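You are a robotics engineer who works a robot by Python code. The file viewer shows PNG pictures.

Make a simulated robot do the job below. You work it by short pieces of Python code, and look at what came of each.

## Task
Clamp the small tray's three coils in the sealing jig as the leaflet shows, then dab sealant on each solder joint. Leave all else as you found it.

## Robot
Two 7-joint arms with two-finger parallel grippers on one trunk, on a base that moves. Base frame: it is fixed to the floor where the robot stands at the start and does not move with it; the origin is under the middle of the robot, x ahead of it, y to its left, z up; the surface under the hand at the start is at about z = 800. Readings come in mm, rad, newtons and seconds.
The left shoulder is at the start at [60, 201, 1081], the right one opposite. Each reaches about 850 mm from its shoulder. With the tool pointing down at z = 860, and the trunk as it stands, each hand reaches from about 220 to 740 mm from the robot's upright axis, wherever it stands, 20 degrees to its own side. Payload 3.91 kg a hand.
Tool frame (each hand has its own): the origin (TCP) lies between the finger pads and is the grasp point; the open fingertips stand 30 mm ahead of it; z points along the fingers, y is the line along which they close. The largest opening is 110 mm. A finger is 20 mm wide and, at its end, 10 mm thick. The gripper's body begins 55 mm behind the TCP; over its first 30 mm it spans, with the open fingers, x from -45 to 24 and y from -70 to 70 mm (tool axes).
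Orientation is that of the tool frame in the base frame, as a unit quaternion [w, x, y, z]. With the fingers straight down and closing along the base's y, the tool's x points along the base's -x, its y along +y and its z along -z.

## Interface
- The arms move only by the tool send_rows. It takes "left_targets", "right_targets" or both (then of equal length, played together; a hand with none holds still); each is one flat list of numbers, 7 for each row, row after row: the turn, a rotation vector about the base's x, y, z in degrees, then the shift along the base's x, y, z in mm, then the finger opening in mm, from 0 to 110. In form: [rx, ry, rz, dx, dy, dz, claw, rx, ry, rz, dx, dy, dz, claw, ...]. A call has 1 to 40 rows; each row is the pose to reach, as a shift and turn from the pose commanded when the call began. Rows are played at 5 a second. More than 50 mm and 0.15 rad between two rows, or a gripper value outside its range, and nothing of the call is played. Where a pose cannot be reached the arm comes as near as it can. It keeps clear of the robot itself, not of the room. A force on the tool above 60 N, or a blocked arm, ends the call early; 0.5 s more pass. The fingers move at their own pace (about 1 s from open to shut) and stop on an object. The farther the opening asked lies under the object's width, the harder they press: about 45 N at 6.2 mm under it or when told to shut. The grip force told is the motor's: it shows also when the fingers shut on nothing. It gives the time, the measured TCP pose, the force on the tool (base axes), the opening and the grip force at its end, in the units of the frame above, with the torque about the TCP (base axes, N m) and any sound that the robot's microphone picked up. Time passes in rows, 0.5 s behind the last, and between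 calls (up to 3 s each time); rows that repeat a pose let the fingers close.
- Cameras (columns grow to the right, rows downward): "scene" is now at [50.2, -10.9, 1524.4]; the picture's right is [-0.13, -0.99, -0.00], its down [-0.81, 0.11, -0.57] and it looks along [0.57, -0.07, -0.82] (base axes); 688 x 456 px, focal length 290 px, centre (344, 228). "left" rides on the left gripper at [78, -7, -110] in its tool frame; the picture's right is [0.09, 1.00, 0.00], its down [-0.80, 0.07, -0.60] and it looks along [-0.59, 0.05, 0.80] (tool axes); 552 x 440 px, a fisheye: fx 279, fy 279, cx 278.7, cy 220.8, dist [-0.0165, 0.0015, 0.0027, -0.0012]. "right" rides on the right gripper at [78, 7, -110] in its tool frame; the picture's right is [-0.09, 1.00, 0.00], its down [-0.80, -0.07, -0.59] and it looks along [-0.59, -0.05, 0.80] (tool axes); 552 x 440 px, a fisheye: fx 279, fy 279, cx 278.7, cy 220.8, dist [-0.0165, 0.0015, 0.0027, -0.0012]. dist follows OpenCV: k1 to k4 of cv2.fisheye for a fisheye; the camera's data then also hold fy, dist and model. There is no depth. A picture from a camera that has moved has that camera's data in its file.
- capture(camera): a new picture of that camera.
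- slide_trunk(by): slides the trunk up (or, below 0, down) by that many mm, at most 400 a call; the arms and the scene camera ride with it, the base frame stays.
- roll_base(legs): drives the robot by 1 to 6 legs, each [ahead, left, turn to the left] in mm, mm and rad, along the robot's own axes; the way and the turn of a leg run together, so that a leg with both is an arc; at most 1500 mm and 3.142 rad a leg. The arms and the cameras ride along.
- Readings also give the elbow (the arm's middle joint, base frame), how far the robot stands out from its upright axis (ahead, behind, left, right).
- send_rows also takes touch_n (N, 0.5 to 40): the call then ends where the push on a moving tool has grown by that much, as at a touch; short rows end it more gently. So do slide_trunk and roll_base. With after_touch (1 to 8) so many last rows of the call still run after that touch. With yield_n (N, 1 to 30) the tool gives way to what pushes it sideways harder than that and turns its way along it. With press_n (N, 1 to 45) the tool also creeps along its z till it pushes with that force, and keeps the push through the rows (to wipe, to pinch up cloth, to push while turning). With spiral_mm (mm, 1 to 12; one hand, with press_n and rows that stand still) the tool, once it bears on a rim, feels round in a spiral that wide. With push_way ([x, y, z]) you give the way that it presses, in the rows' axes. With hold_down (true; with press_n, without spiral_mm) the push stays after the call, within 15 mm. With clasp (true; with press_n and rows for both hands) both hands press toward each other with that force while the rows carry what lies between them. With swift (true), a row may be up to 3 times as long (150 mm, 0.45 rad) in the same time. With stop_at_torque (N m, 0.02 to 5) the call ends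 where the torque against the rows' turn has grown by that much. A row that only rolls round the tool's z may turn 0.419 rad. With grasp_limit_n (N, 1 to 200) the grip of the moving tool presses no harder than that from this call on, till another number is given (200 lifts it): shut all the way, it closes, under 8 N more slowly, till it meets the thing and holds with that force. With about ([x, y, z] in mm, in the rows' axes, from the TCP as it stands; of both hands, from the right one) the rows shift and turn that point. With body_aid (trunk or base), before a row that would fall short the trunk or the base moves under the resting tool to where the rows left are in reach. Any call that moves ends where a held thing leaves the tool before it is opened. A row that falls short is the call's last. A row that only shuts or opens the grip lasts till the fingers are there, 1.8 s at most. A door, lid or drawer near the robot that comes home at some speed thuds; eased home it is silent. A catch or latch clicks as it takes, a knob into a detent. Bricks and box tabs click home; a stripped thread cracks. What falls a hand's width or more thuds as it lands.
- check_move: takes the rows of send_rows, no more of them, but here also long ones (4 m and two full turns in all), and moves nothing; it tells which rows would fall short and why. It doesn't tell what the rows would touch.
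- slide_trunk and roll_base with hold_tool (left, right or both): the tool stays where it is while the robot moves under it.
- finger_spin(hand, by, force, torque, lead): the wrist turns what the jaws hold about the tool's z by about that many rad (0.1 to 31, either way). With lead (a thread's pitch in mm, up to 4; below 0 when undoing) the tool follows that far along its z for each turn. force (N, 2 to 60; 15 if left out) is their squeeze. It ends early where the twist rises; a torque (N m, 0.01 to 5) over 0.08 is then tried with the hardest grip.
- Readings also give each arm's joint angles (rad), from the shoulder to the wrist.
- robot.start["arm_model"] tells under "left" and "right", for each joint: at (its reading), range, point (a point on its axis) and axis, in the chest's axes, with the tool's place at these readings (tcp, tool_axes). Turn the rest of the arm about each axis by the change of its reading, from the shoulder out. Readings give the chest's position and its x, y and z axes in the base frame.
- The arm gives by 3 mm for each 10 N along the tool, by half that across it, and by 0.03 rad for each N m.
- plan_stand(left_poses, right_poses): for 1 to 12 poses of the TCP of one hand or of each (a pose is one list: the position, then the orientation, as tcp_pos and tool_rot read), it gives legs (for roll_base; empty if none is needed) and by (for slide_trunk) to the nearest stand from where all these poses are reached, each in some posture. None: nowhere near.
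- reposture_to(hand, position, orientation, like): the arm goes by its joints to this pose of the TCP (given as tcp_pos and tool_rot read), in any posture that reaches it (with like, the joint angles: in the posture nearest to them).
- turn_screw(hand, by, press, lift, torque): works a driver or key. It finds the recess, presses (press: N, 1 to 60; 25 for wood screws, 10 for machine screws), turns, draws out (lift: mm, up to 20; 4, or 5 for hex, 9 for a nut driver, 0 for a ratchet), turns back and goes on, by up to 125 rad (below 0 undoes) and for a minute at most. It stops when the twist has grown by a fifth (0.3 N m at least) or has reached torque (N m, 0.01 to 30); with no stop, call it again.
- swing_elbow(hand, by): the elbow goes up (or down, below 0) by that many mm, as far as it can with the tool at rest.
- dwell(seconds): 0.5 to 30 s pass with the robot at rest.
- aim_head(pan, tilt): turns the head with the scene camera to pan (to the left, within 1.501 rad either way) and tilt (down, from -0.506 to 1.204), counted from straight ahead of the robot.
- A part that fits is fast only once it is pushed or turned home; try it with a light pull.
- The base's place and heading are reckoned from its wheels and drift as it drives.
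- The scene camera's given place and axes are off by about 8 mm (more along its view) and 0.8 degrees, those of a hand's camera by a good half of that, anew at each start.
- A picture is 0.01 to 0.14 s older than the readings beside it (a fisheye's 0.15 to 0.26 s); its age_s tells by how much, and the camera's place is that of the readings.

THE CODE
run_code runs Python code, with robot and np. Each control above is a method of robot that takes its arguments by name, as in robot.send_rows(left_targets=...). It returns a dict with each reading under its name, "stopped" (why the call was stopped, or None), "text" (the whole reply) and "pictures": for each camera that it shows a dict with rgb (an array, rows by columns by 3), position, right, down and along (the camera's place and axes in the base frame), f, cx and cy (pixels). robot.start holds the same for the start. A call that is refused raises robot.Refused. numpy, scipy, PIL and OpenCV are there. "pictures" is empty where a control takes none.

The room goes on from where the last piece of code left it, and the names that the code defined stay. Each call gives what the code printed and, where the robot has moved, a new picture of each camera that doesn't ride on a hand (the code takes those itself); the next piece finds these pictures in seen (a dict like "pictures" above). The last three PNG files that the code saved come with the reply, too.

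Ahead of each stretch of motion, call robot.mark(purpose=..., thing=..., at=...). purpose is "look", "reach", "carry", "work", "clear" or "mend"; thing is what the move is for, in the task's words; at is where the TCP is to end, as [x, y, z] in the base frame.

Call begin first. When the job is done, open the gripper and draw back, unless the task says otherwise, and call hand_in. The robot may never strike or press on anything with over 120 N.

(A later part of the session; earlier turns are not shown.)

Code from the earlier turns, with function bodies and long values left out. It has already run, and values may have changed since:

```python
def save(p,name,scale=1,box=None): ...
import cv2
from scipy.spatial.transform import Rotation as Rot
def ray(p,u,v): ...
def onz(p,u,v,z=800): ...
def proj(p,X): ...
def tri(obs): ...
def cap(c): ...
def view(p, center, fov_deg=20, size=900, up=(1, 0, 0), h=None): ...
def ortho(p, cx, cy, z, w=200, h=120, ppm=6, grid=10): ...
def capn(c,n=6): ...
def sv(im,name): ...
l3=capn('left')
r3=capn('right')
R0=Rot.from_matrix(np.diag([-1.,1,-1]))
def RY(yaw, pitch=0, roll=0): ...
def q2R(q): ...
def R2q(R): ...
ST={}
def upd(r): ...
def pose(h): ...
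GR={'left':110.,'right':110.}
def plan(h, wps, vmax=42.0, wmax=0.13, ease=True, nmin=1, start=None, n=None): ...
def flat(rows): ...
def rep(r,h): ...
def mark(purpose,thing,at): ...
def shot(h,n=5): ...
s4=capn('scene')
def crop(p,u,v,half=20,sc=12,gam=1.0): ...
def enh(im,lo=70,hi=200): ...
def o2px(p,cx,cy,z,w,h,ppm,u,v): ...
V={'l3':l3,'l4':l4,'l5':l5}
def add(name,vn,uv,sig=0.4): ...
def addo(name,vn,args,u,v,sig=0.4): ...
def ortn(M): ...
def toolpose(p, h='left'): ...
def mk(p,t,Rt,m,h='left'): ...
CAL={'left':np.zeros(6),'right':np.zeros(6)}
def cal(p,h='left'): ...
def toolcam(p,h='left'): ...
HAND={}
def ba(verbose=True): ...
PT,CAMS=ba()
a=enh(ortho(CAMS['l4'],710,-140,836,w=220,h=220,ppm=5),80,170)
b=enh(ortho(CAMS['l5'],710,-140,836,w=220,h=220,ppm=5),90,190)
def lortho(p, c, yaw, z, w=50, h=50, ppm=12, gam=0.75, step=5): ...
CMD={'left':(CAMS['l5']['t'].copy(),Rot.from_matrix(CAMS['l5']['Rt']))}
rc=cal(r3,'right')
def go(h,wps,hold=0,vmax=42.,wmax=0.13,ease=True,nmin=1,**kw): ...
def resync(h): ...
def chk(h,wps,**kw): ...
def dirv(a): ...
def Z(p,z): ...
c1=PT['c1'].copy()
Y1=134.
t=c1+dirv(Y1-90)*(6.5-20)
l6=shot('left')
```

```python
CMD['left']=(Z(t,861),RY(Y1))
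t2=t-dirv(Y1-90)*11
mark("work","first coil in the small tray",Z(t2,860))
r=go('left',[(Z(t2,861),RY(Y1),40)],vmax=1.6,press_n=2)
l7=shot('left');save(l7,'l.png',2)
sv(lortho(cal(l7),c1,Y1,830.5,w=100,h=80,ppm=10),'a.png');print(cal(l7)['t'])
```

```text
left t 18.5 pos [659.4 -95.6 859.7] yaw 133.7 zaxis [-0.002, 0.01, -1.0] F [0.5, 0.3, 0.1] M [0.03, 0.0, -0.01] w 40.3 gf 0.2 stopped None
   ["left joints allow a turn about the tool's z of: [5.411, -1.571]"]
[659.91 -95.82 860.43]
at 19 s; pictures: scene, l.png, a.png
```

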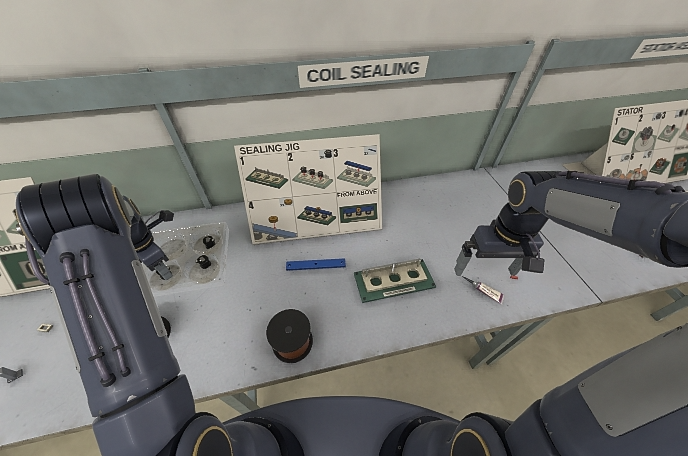

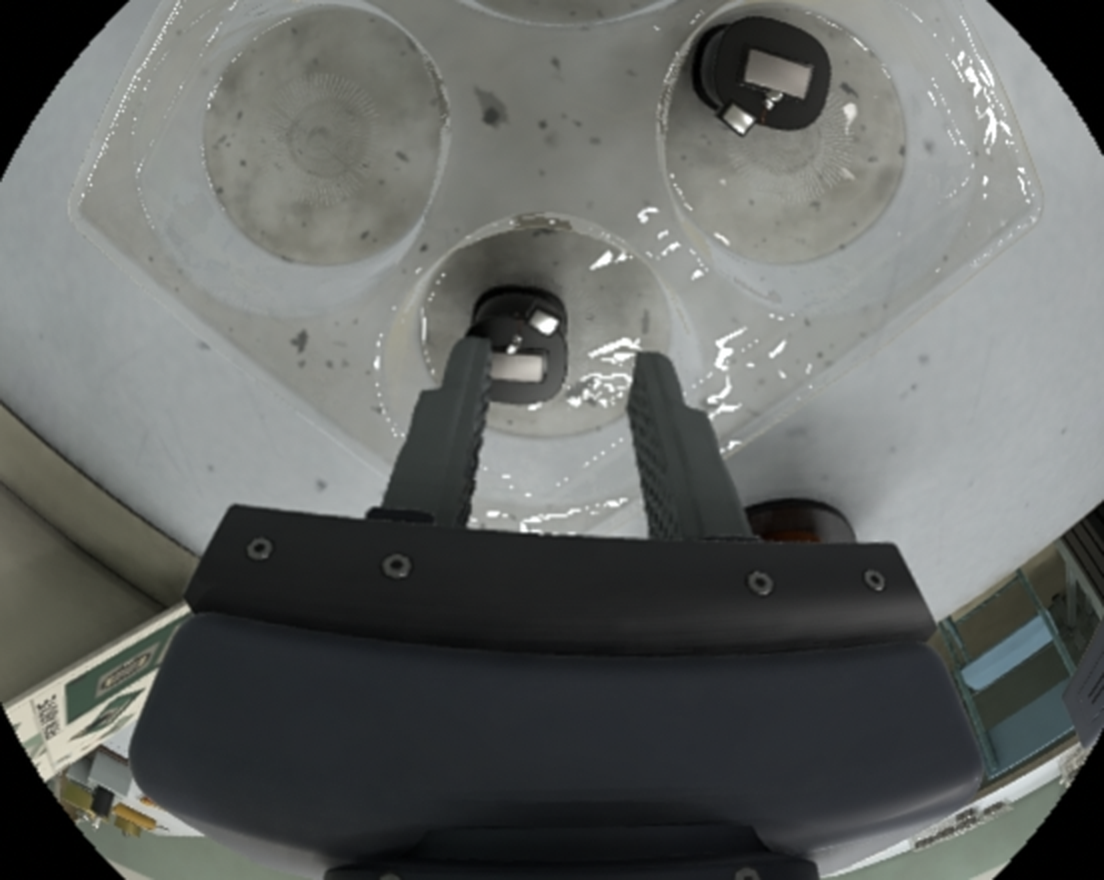

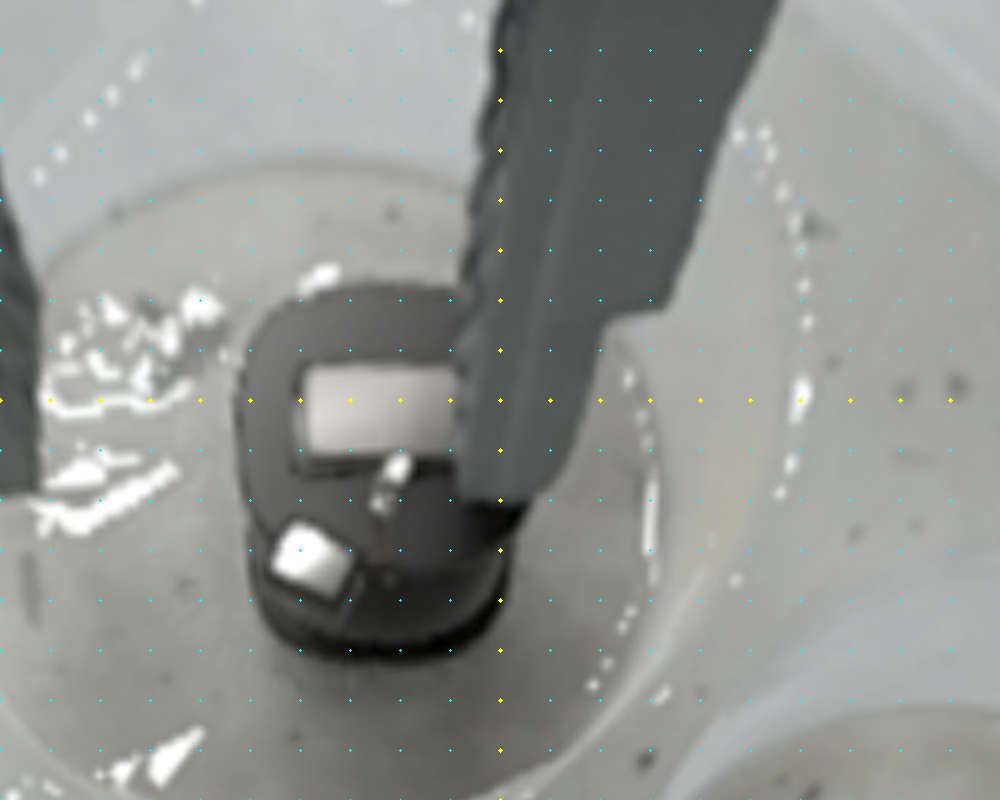

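```python
CMD['left']=(Z(t2,860.3),RY(Y1))
g=t2+dirv(Y1-90)*14.5-dirv(Y1)*0.8
mark("reach","first coil in the small tray",Z(g,849))
r=go('left',[(Z(t2+dirv(Y1-90)*1,864),RY(Y1),40),(Z(g-dirv(Y1-90)*1.5,864),RY(Y1),40),(Z(g,858),RY(Y1),40),(Z(g,849),RY(Y1),40)],vmax=5)
r=go('left',[(Z(g,849),RY(Y1),15)],grasp_limit_n=16)
l8=shot('left');save(l8,'l.png',2)
def tview(p,z,h='left',w=60,hh=60,ppm=12,gam=.75):
    # top view in the tool's frame on the plane z (along the fingers); up = -x, right = -y
    tc=mk(p,np.zeros(3),R0.as_matrix(),CAL[h],h)
    return lortho(tc,[0,0],0,-z,w,hh,ppm,gam)
sv(tview(l8,18.5),'a.png');print(cal(l8)['t'])
```

```text
left t 20.4 pos [670.9 -87.7 850.3] yaw 133.7 zaxis [-0.004, 0.006, -1.0] F [0.3, 0.6, -0.3] M [0.0, 0.01, -0.03] w 40.0 gf 0.1 stopped None
   ["left joints allow a turn about the tool's z of: [5.411, -1.571]"]
   meas-cmd [-0.53 -1.82  1.3 ] [ 0.35  0.23 -0.26]
left t 21.8 pos [671.  -87.  848.7] yaw 133.8 zaxis [-0.0, 0.004, -1.0] F [0.3, 0.0, 0.0] M [0.0, -0.03, -0.01] w 31.2 gf 13.1 stopped None
   ["left joints allow a turn about the tool's z of: [5.411, -1.571]"]
   meas-cmd [-0.43 -1.12 -0.3 ] [ 0.26  0.02 -0.16]
[670.75 -86.9  849.32]
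at 22 s; pictures: scene, l.png, a.png
```

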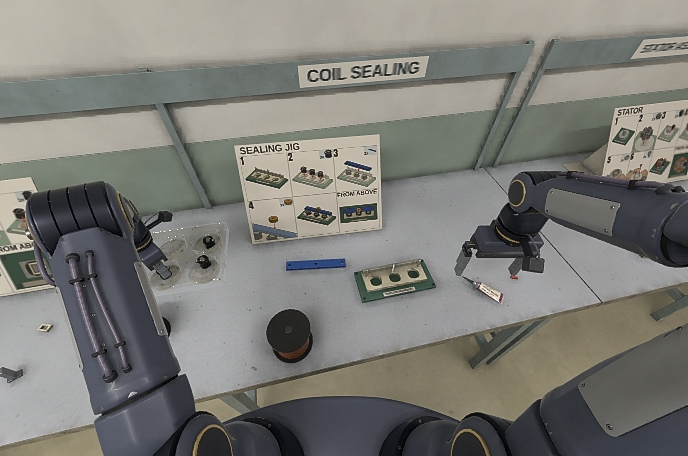

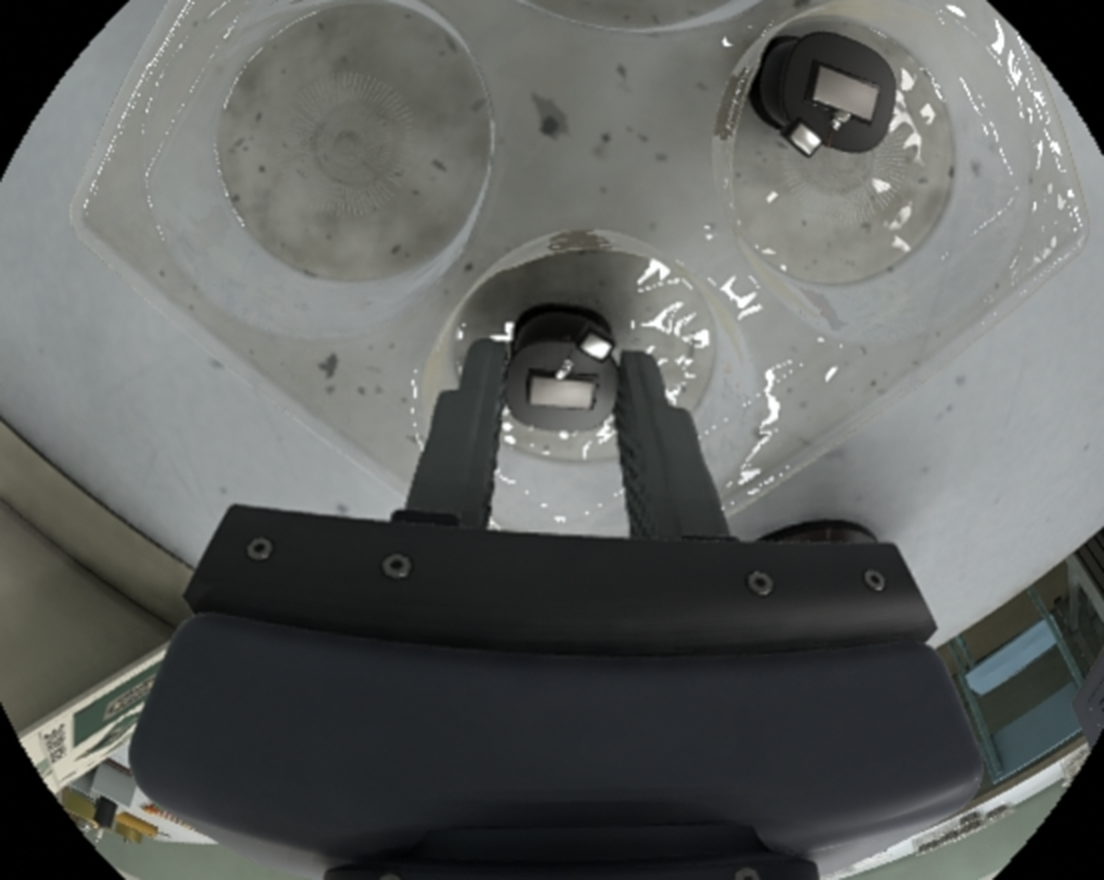

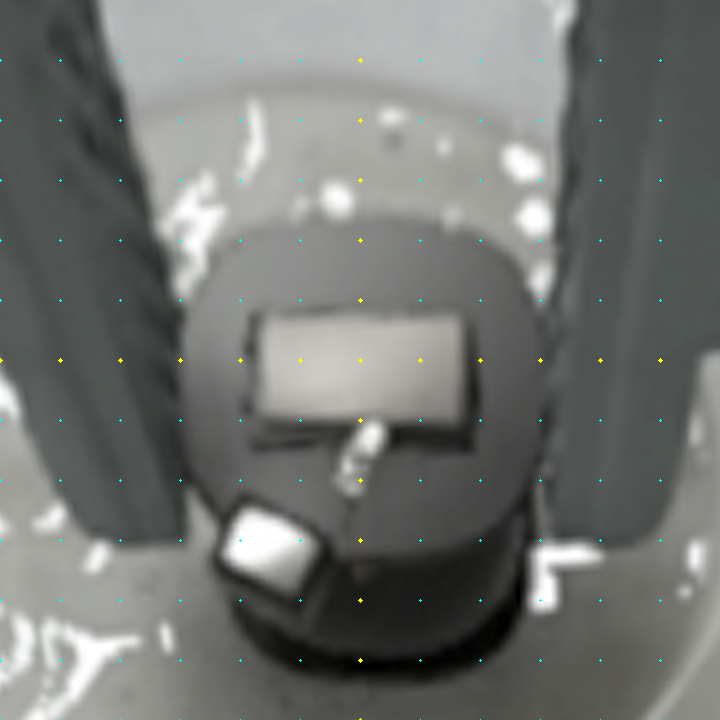

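```python
r3['tcp']=(np.array([451.3,-890.2,1015.2]),q2R([-0.001,0.069,0.998,0.002]))
sv(ortho(cal(r3,'right'),505,-985,812,w=200,h=160,ppm=5),'a.png')
sv(ortho(CAMS['l3'],565,-735,818,w=250,h=170,ppm=5),'b.png')
sv(ortho(s4,505,-985,812,w=200,h=160,ppm=5),'c.png')
```

```text
at 22 s; pictures: a.png, b.png, c.png
```

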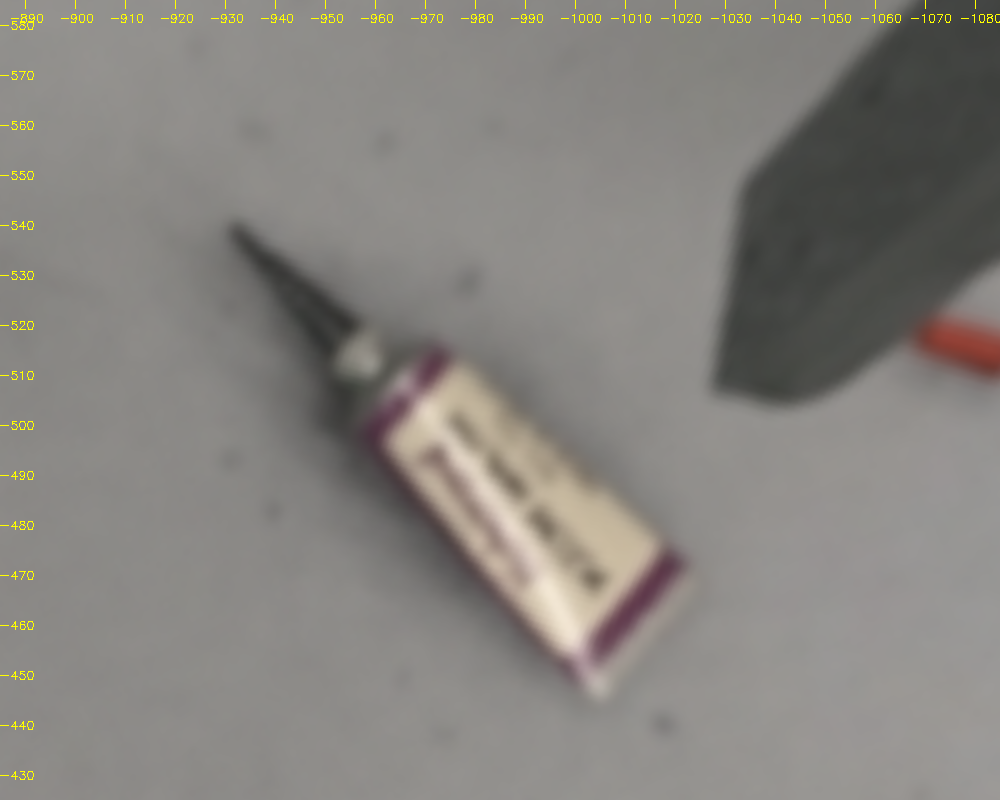

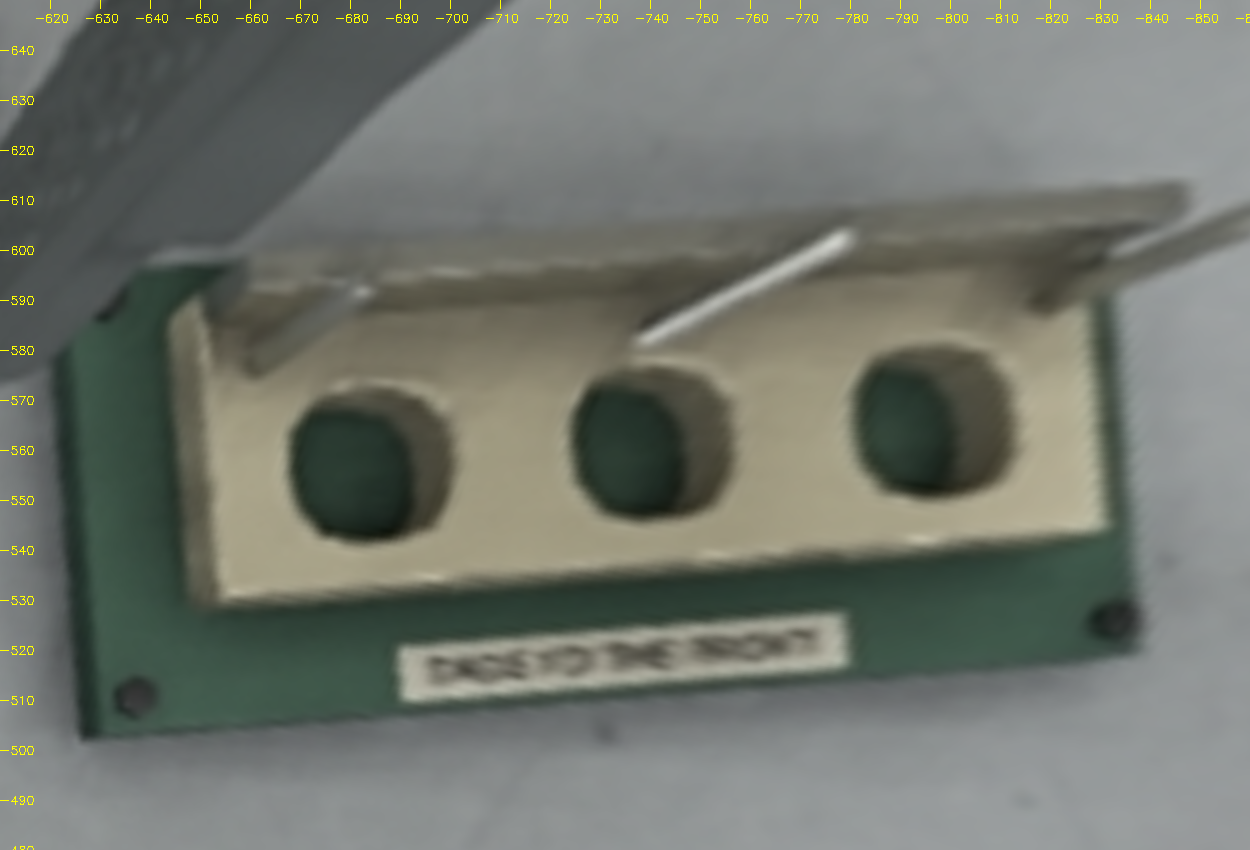

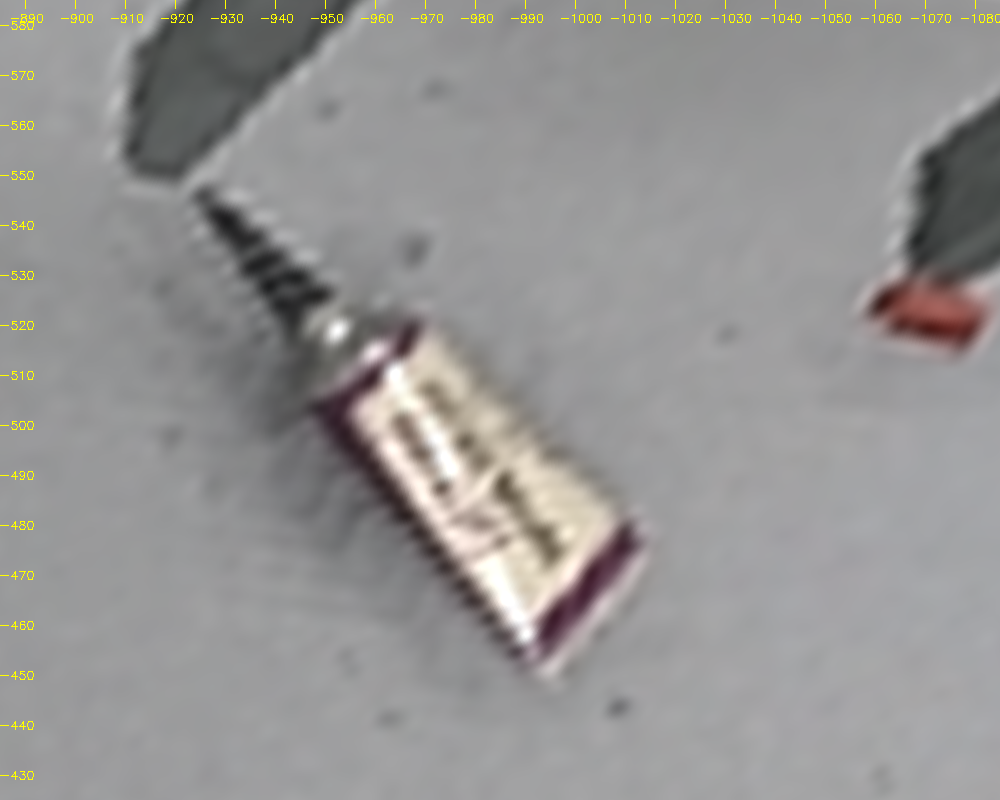

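```python
def go2(wl,wr,vmax=42.,wmax=.13,**kw):
    a=plan('left',wl,vmax,wmax,start=CMD['left']);b=plan('right',wr,vmax,wmax,start=CMD['right'])
    n=max(len(a),len(b))
    a=np.vstack([a]+[a[-1:]]*(n-len(a)));b=np.vstack([b]+[b[-1:]]*(n-len(b)))
    r=upd(robot.send_rows(left_targets=flat(a),right_targets=flat(b),**kw))
    for h,w in (('left',wl),('right',wr)):
        GR[h]=w[-1][2];rep(r,h)
        if r['stopped']: resync(h)
        else: CMD[h]=(np.array(w[-1][0],float),w[-1][1]);print('   meas-cmd',pose(h)[0]-CMD[h][0],np.degrees((pose(h)[1]*CMD[h][1].inv()).as_rotvec()))
    return r
YJ=4.2
mark("carry","first coil to the sealing jig",[566,-796,892])
r=go2([(Z(g,885),RY(Y1),15),([664,-125,920],RY(122),15),([600,-480,930],RY(52),15),([565,-770,920],RY(YJ+2),15),([566,-796,892],RY(YJ),15)],
      [([478,-992,925],RY(45),60)])
l9=shot('left');r9=shot('right')
save(l9,'l.png',2);save(r9,'r.png',2)
sv(lortho(cal(l9),[563,-755],YJ,818,w=200,h=110,ppm=7,step=10),'a.png');print(cal(l9)['t'])
```

```text
left t 27.3 pos [ 565.1 -797.1  891.6] yaw 4.4 zaxis [0.004, -0.002, -1.0] F [0.3, 1.0, 0.5] M [0.01, 0.03, 0.02] w 31.2 gf 13.4 stopped None
   ["left joints allow a turn about the tool's z of: [4.189, -2.094]", "right joints allow a turn about the tool's z of: [5.061, -2.269]"]
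   meas-cmd [-0.9 -1.1 -0.4] [-0.11 -0.23  0.16]
right t 27.3 pos [ 476.4 -990.1  925.2] yaw 44.9 zaxis [-0.004, 0.005, -1.0] F [0.5, 0.5, 0.3] M [-0.01, -0.01, 0.02] w 60.3 gf 0.1 stopped None
   ["left joints allow a turn about the tool's z of: [4.189, -2.094]", "right joints allow a turn about the tool's z of: [5.061, -2.269]"]
   meas-cmd [-1.6  1.9  0.2] [ 0.27  0.24 -0.08]
[ 565.42 -796.42  891.42]
at 27 s; pictures: scene, l.png, r.png, a.png
```

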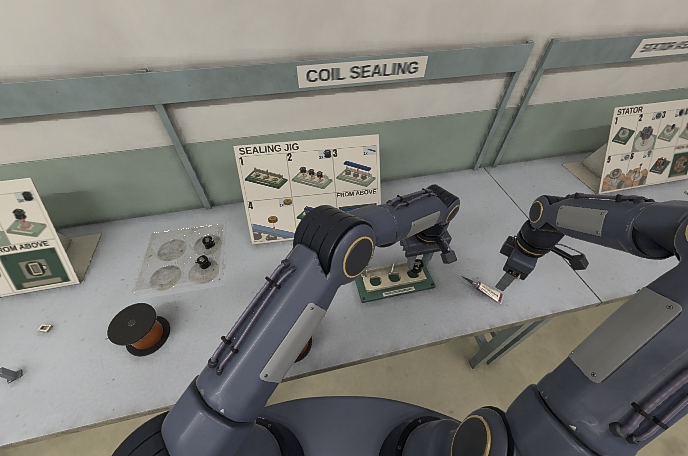

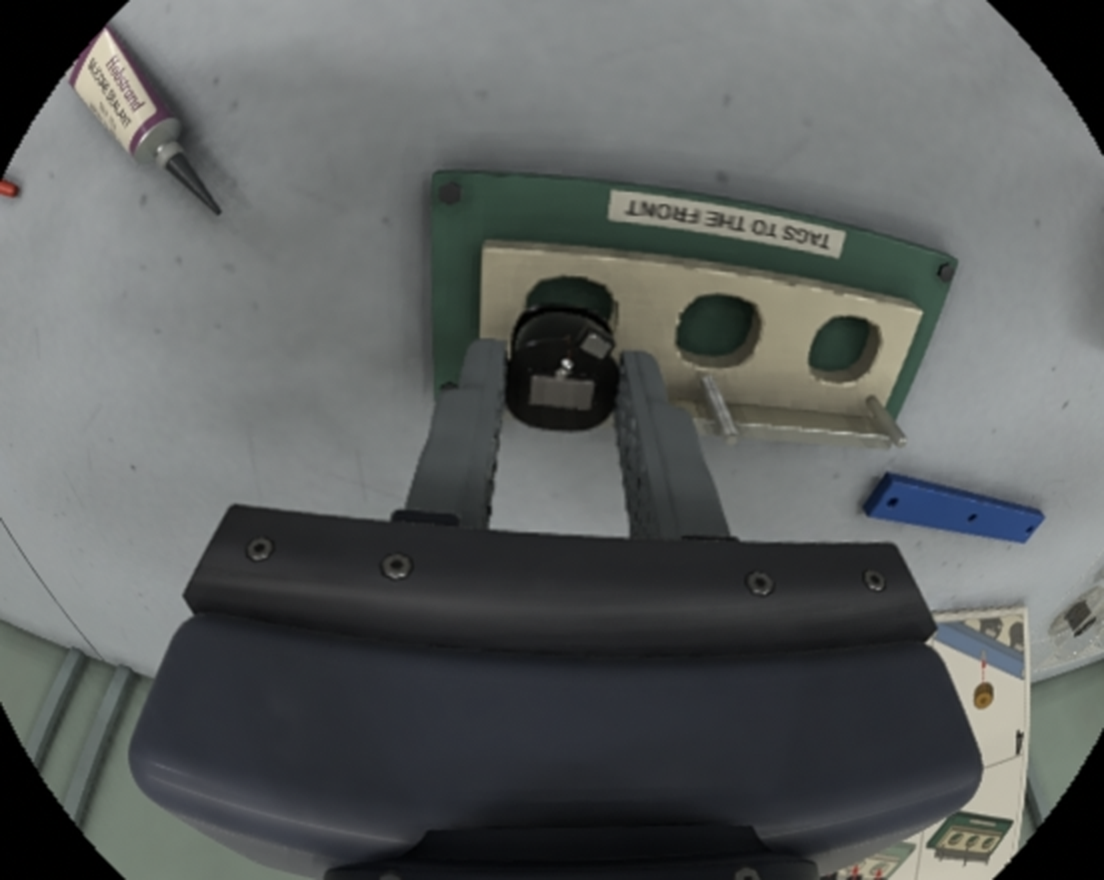

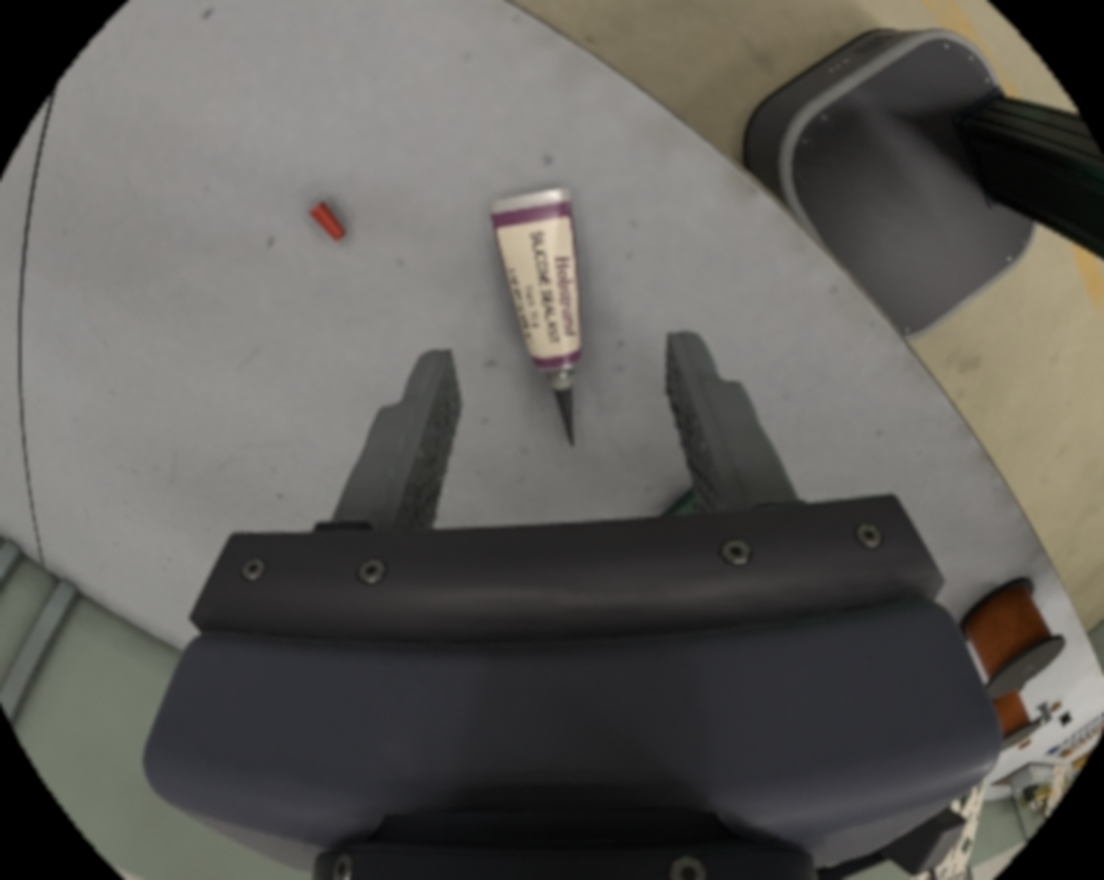

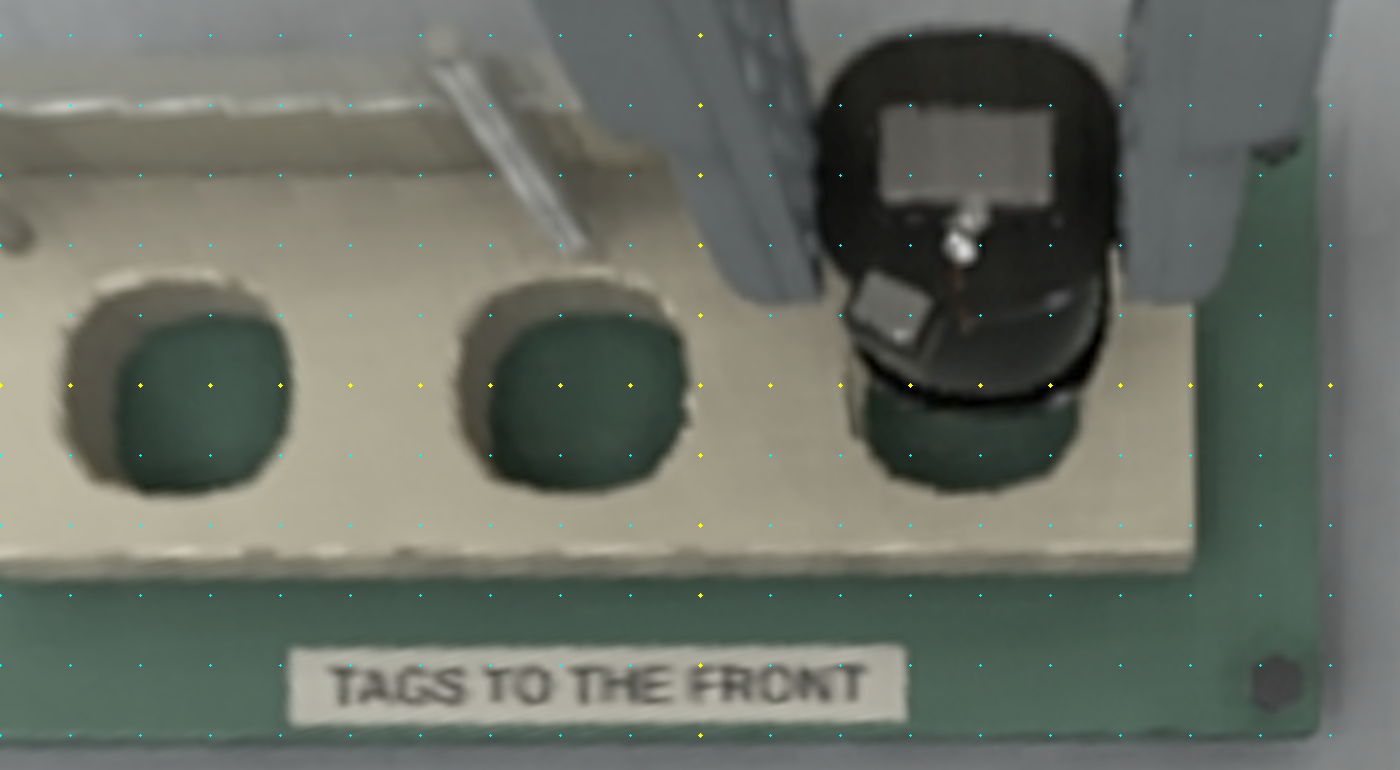

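```python
V.update(l9=l9,r3=r3,r9=r9,l8=l8);HAND.update(r3='right',r9='right')
def lo2px(p,c,yaw,z,w,h,ppm,u,v):
    f=dirv(yaw);rt=dirv(yaw-90);W,H=int(w*ppm),int(h*ppm)
    return proj(p,np.array([c[0],c[1],z])+(H/2-v)/ppm*f+(u-W/2)/ppm*rt)[0]
c9=cal(l9);A9=([563,-755],YJ,818,200,110,7);A3=(565,-735,818,250,170,5)
for n,a,b,c in [('p1',(177.5,387),(372,464.5),(365,459)),('p2',(574,387),(653,443),None),('lb1',(289,649),(398,647),(452,646)),('lb2',(905,646),(847,613),(901,616)),('lb3',(906,720),(850,667),(903,673)),('lb4',(291,723),(402,703),(456,707)),('boltFR',(1276,683),(1114,621),(1164,625)),('stud',(442,42),(846,237),None)]:
    add(n,'l9',lo2px(c9,*A9,*a),.4);add(n,'l3',o2px(CAMS['l3'],*A3,*b),.4 if n!='stud' else .8)
    if c: add(n,'r3',o2px(r3,*A3,*c),.6)
sv(np.vstack([np.hstack([crop(l9,u,v,20,10,.8) for u,v in [(361,88),(472,136),(449,218),(486,259)]]),np.hstack([crop(l9,u,v,20,10,.8) for u,v in [(446,251),(514,265),(108,104),(364,215)]]),np.hstack([crop(l3,u,v,20,10,.8) for u,v in [(198,211),(262,211),(328,213),(76,198)]])]),'a.png')
sv(np.vstack([np.hstack([crop(p,u,v,25,10,.7) for p,u,v in [(r3,182,194),(r9,222,190),(r9,285,215)]]),np.hstack([crop(p,u,v,25,10,.7) for p,u,v in [(r3,380,180),(r9,340,180),(r3,255,180)]])]),'b.png')
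sv(lortho(cal(r9,'right'),[495,-977],45,815,w=70,h=140,ppm=8,step=0,gam=1),'c.png')
```

```text
at 27 s; pictures: a.png, b.png, c.png
```

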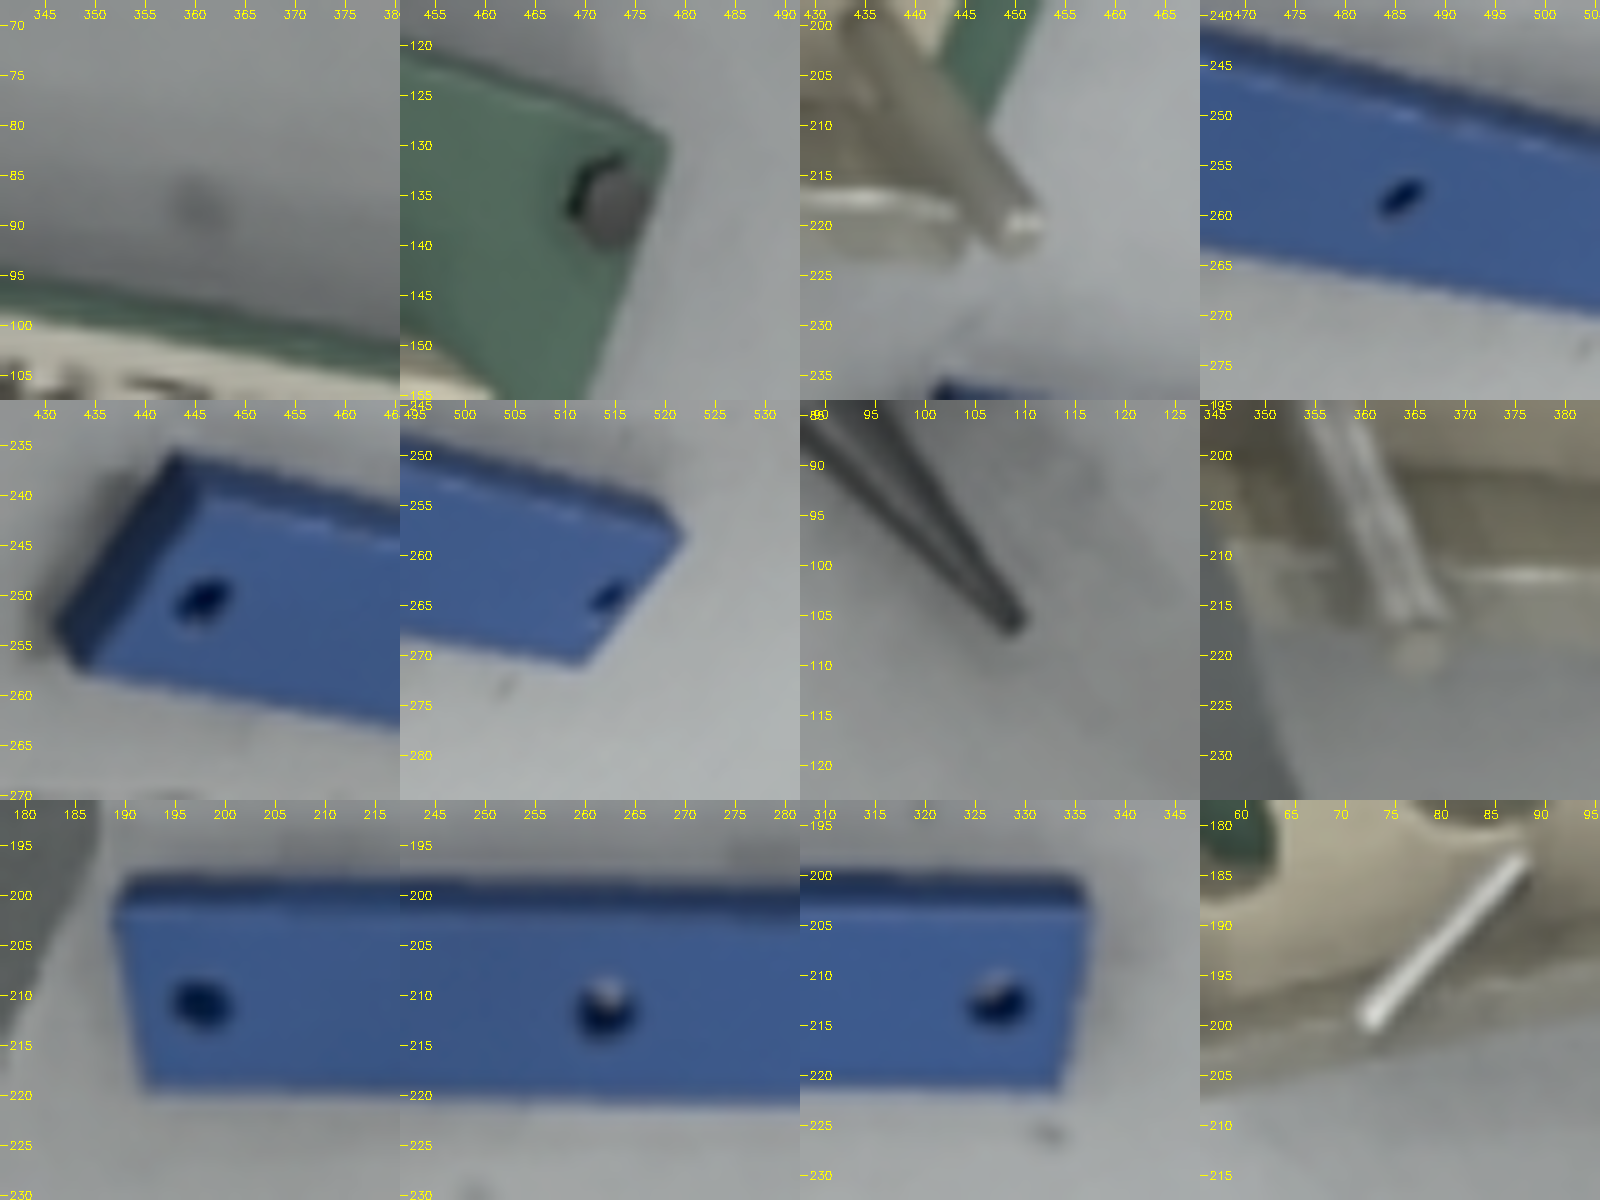

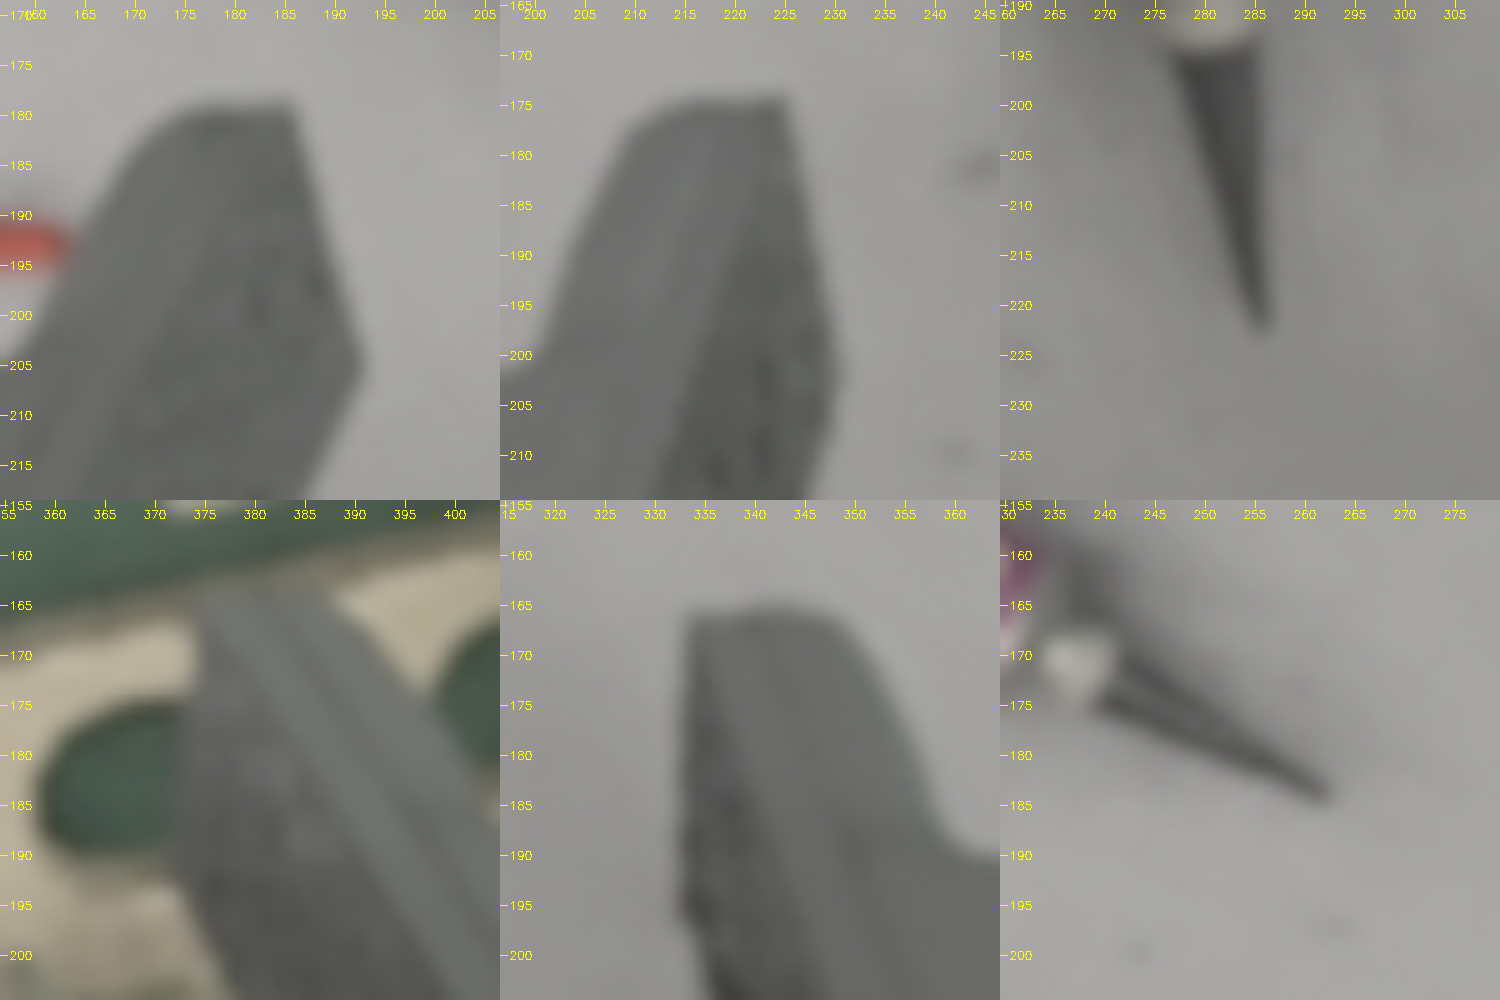

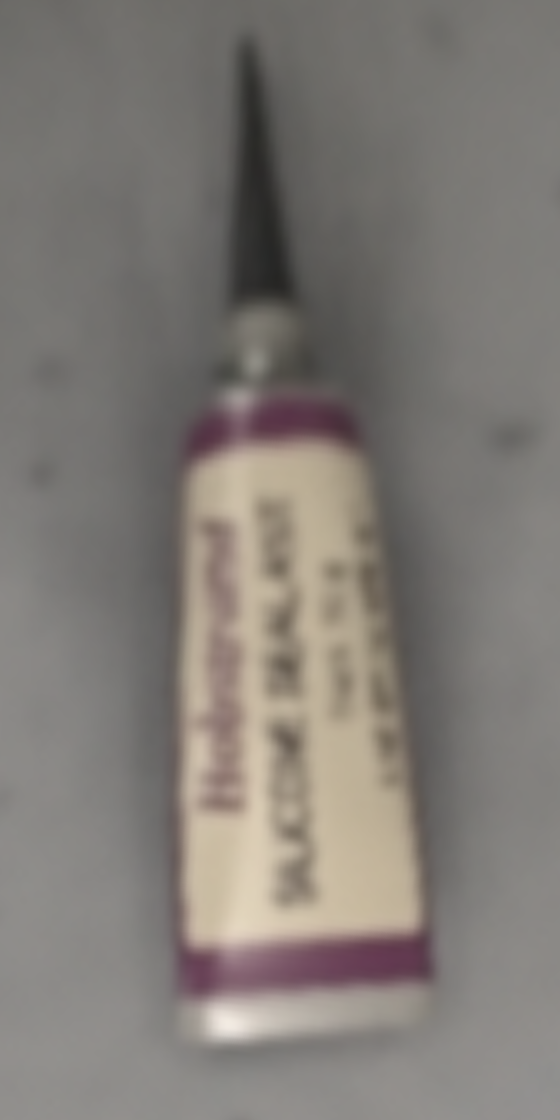

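```python
add('spotJ','l9',(360.5,88.3));add('spotJ','l3',o2px(CAMS['l3'],*A3,604,731));add('spotJ','r3',o2px(r3,*A3,724,744),.7)
add('boltFL','l9',(472.7,136.6));add('boltFL','l3',o2px(CAMS['l3'],*A3,136,697));add('boltFL','r3',o2px(r3,*A3,189,695),.7)
add('pin1','l9',(449.8,220.6),.6);add('pin1','l3',o2px(CAMS['l3'],*A3,364,290),.8)
add('stud','l9',(365.3,219.6),.5);add('stud','l3',(71.6,200.6),.8)
add('hR','l9',(445.9,250.7));add('hR','l3',(197.7,210.9));add('hM','l9',(485.7,258.2));add('hM','l3',(262.0,211.5));add('hL','l9',(514.4,264.3));add('hL','l3',(327.2,212.6))
add('bRB','l9',(433.3,257.8));add('bRB','l3',(191.8,219.8));add('bLB','l9',(511.9,271.2));add('bLB','l3',(333.7,221.9));add('bLF','l9',(522,258.2));add('bLF','l3',(336.5,203.2));add('bRF','l9',(445.9,239.3));add('bRF','l3',(188.7,201.2))
add('noz','l9',(109.2,106.6),.5);add('noz','r9',(285.7,222.8),.7);add('noz','r3',(262.8,184.3),.7)
add('spotT','r9',(245.3,181.5),.6);add('spotT','r3',o2px(cal(r3,'right'),505,-985,812,200,160,5,469,279),.7)
add('spotT2','r9',(273.7,79.5),.6);add('spotT2','r3',o2px(cal(r3,'right'),505,-985,812,200,160,5,663,724),.7)
FINGR=[(110.1,1,-1,185.8,178.5),(110.1,-1,-1,193.0,205.5),(110.1,1,1,373.9,163.7),(110.1,-1,1,371.3,192),(60.2,1,-1,225.1,173.9),(60.2,-1,-1,230.6,202),(60.2,1,1,332.9,165.6),(60.2,-1,1,332.2,195)]
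V.pop('l8',None)
PT,CAMS=ba()
print(CAMS['l9']['t'],CMD['left'][0])
sv(np.hstack([lortho(CAMS['l9'],PT['p2']+(PT['p2']-PT['p1']),YJ,PT['p2'][2],w=60,h=60),tview(l9,18.5)]),'a.png')
```

```text
mount L [ 2.78 -2.1  -1.29] [-0.36 -0.36 -0.17] sd [0.72 0.37 0.77] [0.11 0.22 0.08] finger [ 9.73 30.12  1.11]
mount R [ 0.87 -0.93 -3.78] [-0.05  0.13 -0.12] cost 30.72168475992124 243
sp1 [ 727.82 -131.67  836.25] sd [0.43 0.49 1.23] res 0.2
sp2 [ 718.05 -138.8   836.08] sd [0.42 0.48 1.25] res 0.0
sp3 [ 706.86 -145.42  836.17] sd [0.42 0.47 1.19] res 0.0
sp4 [ 714.82 -162.94  835.93] sd [0.42 0.48 1.15] res 0.2
sp5 [ 642.96 -228.64  803.3 ] sd [0.5  0.6  1.31] res 0.1
sp6 [ 637.16 -241.74  799.32] sd [0.52 0.65 1.37] res 0.1
sp7 [ 711.31 -134.87  799.91] sd [0.45 0.52 1.55] res 0.0
sp8 [ 618.73 -160.51  836.1 ] sd [0.56 0.46 1.14] res 0.3
sp9 [ 718.03 -198.1   831.12] sd [0.95 0.78 1.99] res 0.4
c1 [678.06 -78.42 830.54] sd [0.44 0.62 1.26] res 0.3
c2 [ 693.23 -194.38  830.96] sd [0.38 0.48 1.01] res 0.5
c3 [ 767.25 -197.14  830.02] sd [1.81 0.9  2.8 ] res 0.5
p1 [ 556.22 -682.09  820.24] sd [0.58 0.55 1.08] res 0.1
p2 [ 560.47 -737.88  819.89] sd [0.63 0.52 1.2 ] res 0.1
lb1 [ 522.44 -694.56  810.54] sd [0.56 0.54 1.09] res 0.5
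lb2 [ 529.43 -786.19  810.73] sd [0.63 0.47 1.35] res 0.7
lb3 [ 518.45 -787.06  810.4 ] sd [0.61 0.46 1.34] res 0.4
lb4 [ 511.24 -695.48  810.23] sd [0.56 0.54 1.09] res 0.5
boltFR [ 528.04 -841.51  810.18] sd [0.68 0.52 1.54] res 0.1
stud [ 581.71 -736.02  858.43] sd [0.85 0.65 1.35] res 0.4
spotJ [ 506.62 -746.55  799.84] sd [0.6  0.51 1.24] res 0.5
boltFL [ 512.22 -640.15  811.73] sd [0.54 0.56 1.02] res 0.2
pin1 [ 575.52 -658.61  850.73] sd [0.73 0.79 1.18] res 0.4
hR [ 639.01 -597.63  809.9 ] sd [0.74 0.61 1.2 ] res 0.0
hM [ 644.27 -519.87  809.81] sd [0.81 0.63 1.29] res 0.1
hL [ 649.65 -442.67  810.4 ] sd [0.95 0.74 1.45] res 0.1
bRB [ 651.87 -608.49  809.29] sd [0.77 0.62 1.23] res 0.2
bLB [ 664.12 -433.64  809.94] sd [1.01 0.78 1.5 ] res 0.1
bLF [ 637.75 -431.98  809.16] sd [0.93 0.77 1.47] res 0.3
bRF [ 624.93 -606.34  808.56] sd [0.71 0.61 1.18] res 0.3
noz [ 537.74 -929.46  818.43] sd [0.69 0.62 1.27] res 0.7
spotT [ 534.28 -983.34  801.59] sd [1.23 0.72 2.43] res 0.1
spotT2 [  441.39 -1024.39   801.17] sd [0.72 0.67 2.51] res 0.3
[ 565.19 -796.58  891.59] [ 566. -796.  892.]
at 27 s; pictures: a.png
```

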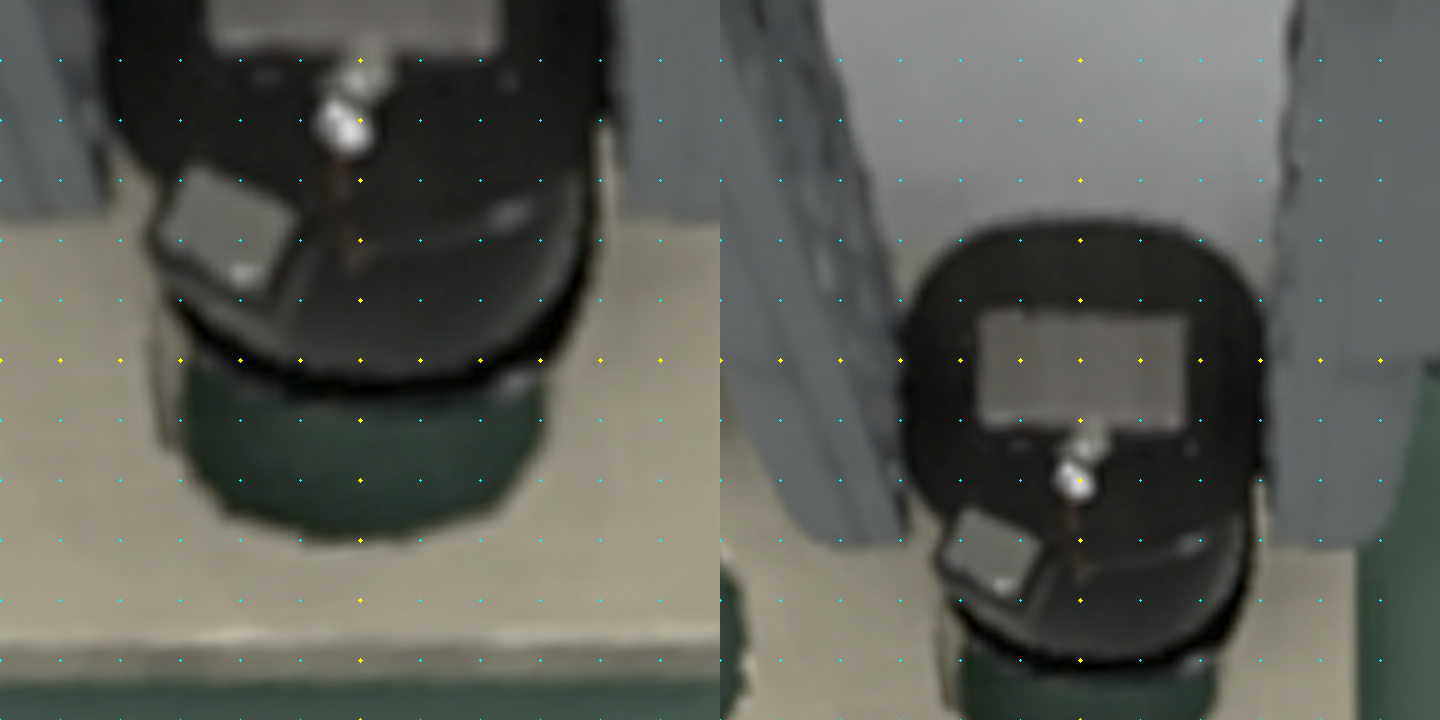

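```python
YJ=4.4
p3=np.array([564.7,-793.4,820.])
mark("carry","first coil to the sealing jig",[565.6,-793.2,857])
r=go('left',[([566.4,-792.6,876],RY(5.5),15),([566.4,-792.6,870.2],RY(5.5),15)],vmax=7)
l10=shot('left');c=cal(l10);print(c['t'])
sv(np.hstack([lortho(c,p3,YJ,820,w=60,h=60,gam=.6),tview(l10,45.5,gam=.6)]),'a.png')
```

```text
left t 28.7 pos [ 568.1 -792.4  869.9] yaw 5.3 zaxis [0.002, 0.0, -1.0] F [0.3, 0.0, -0.6] M [-0.01, 0.01, 0.03] w 31.2 gf 13.5 stopped None
   ["left joints allow a turn about the tool's z of: [4.363, -2.094]"]
   meas-cmd [ 1.7  0.2 -0.3] [ 0.01 -0.11 -0.23]
[ 567.23 -792.65  869.64]
at 29 s; pictures: scene, a.png
```

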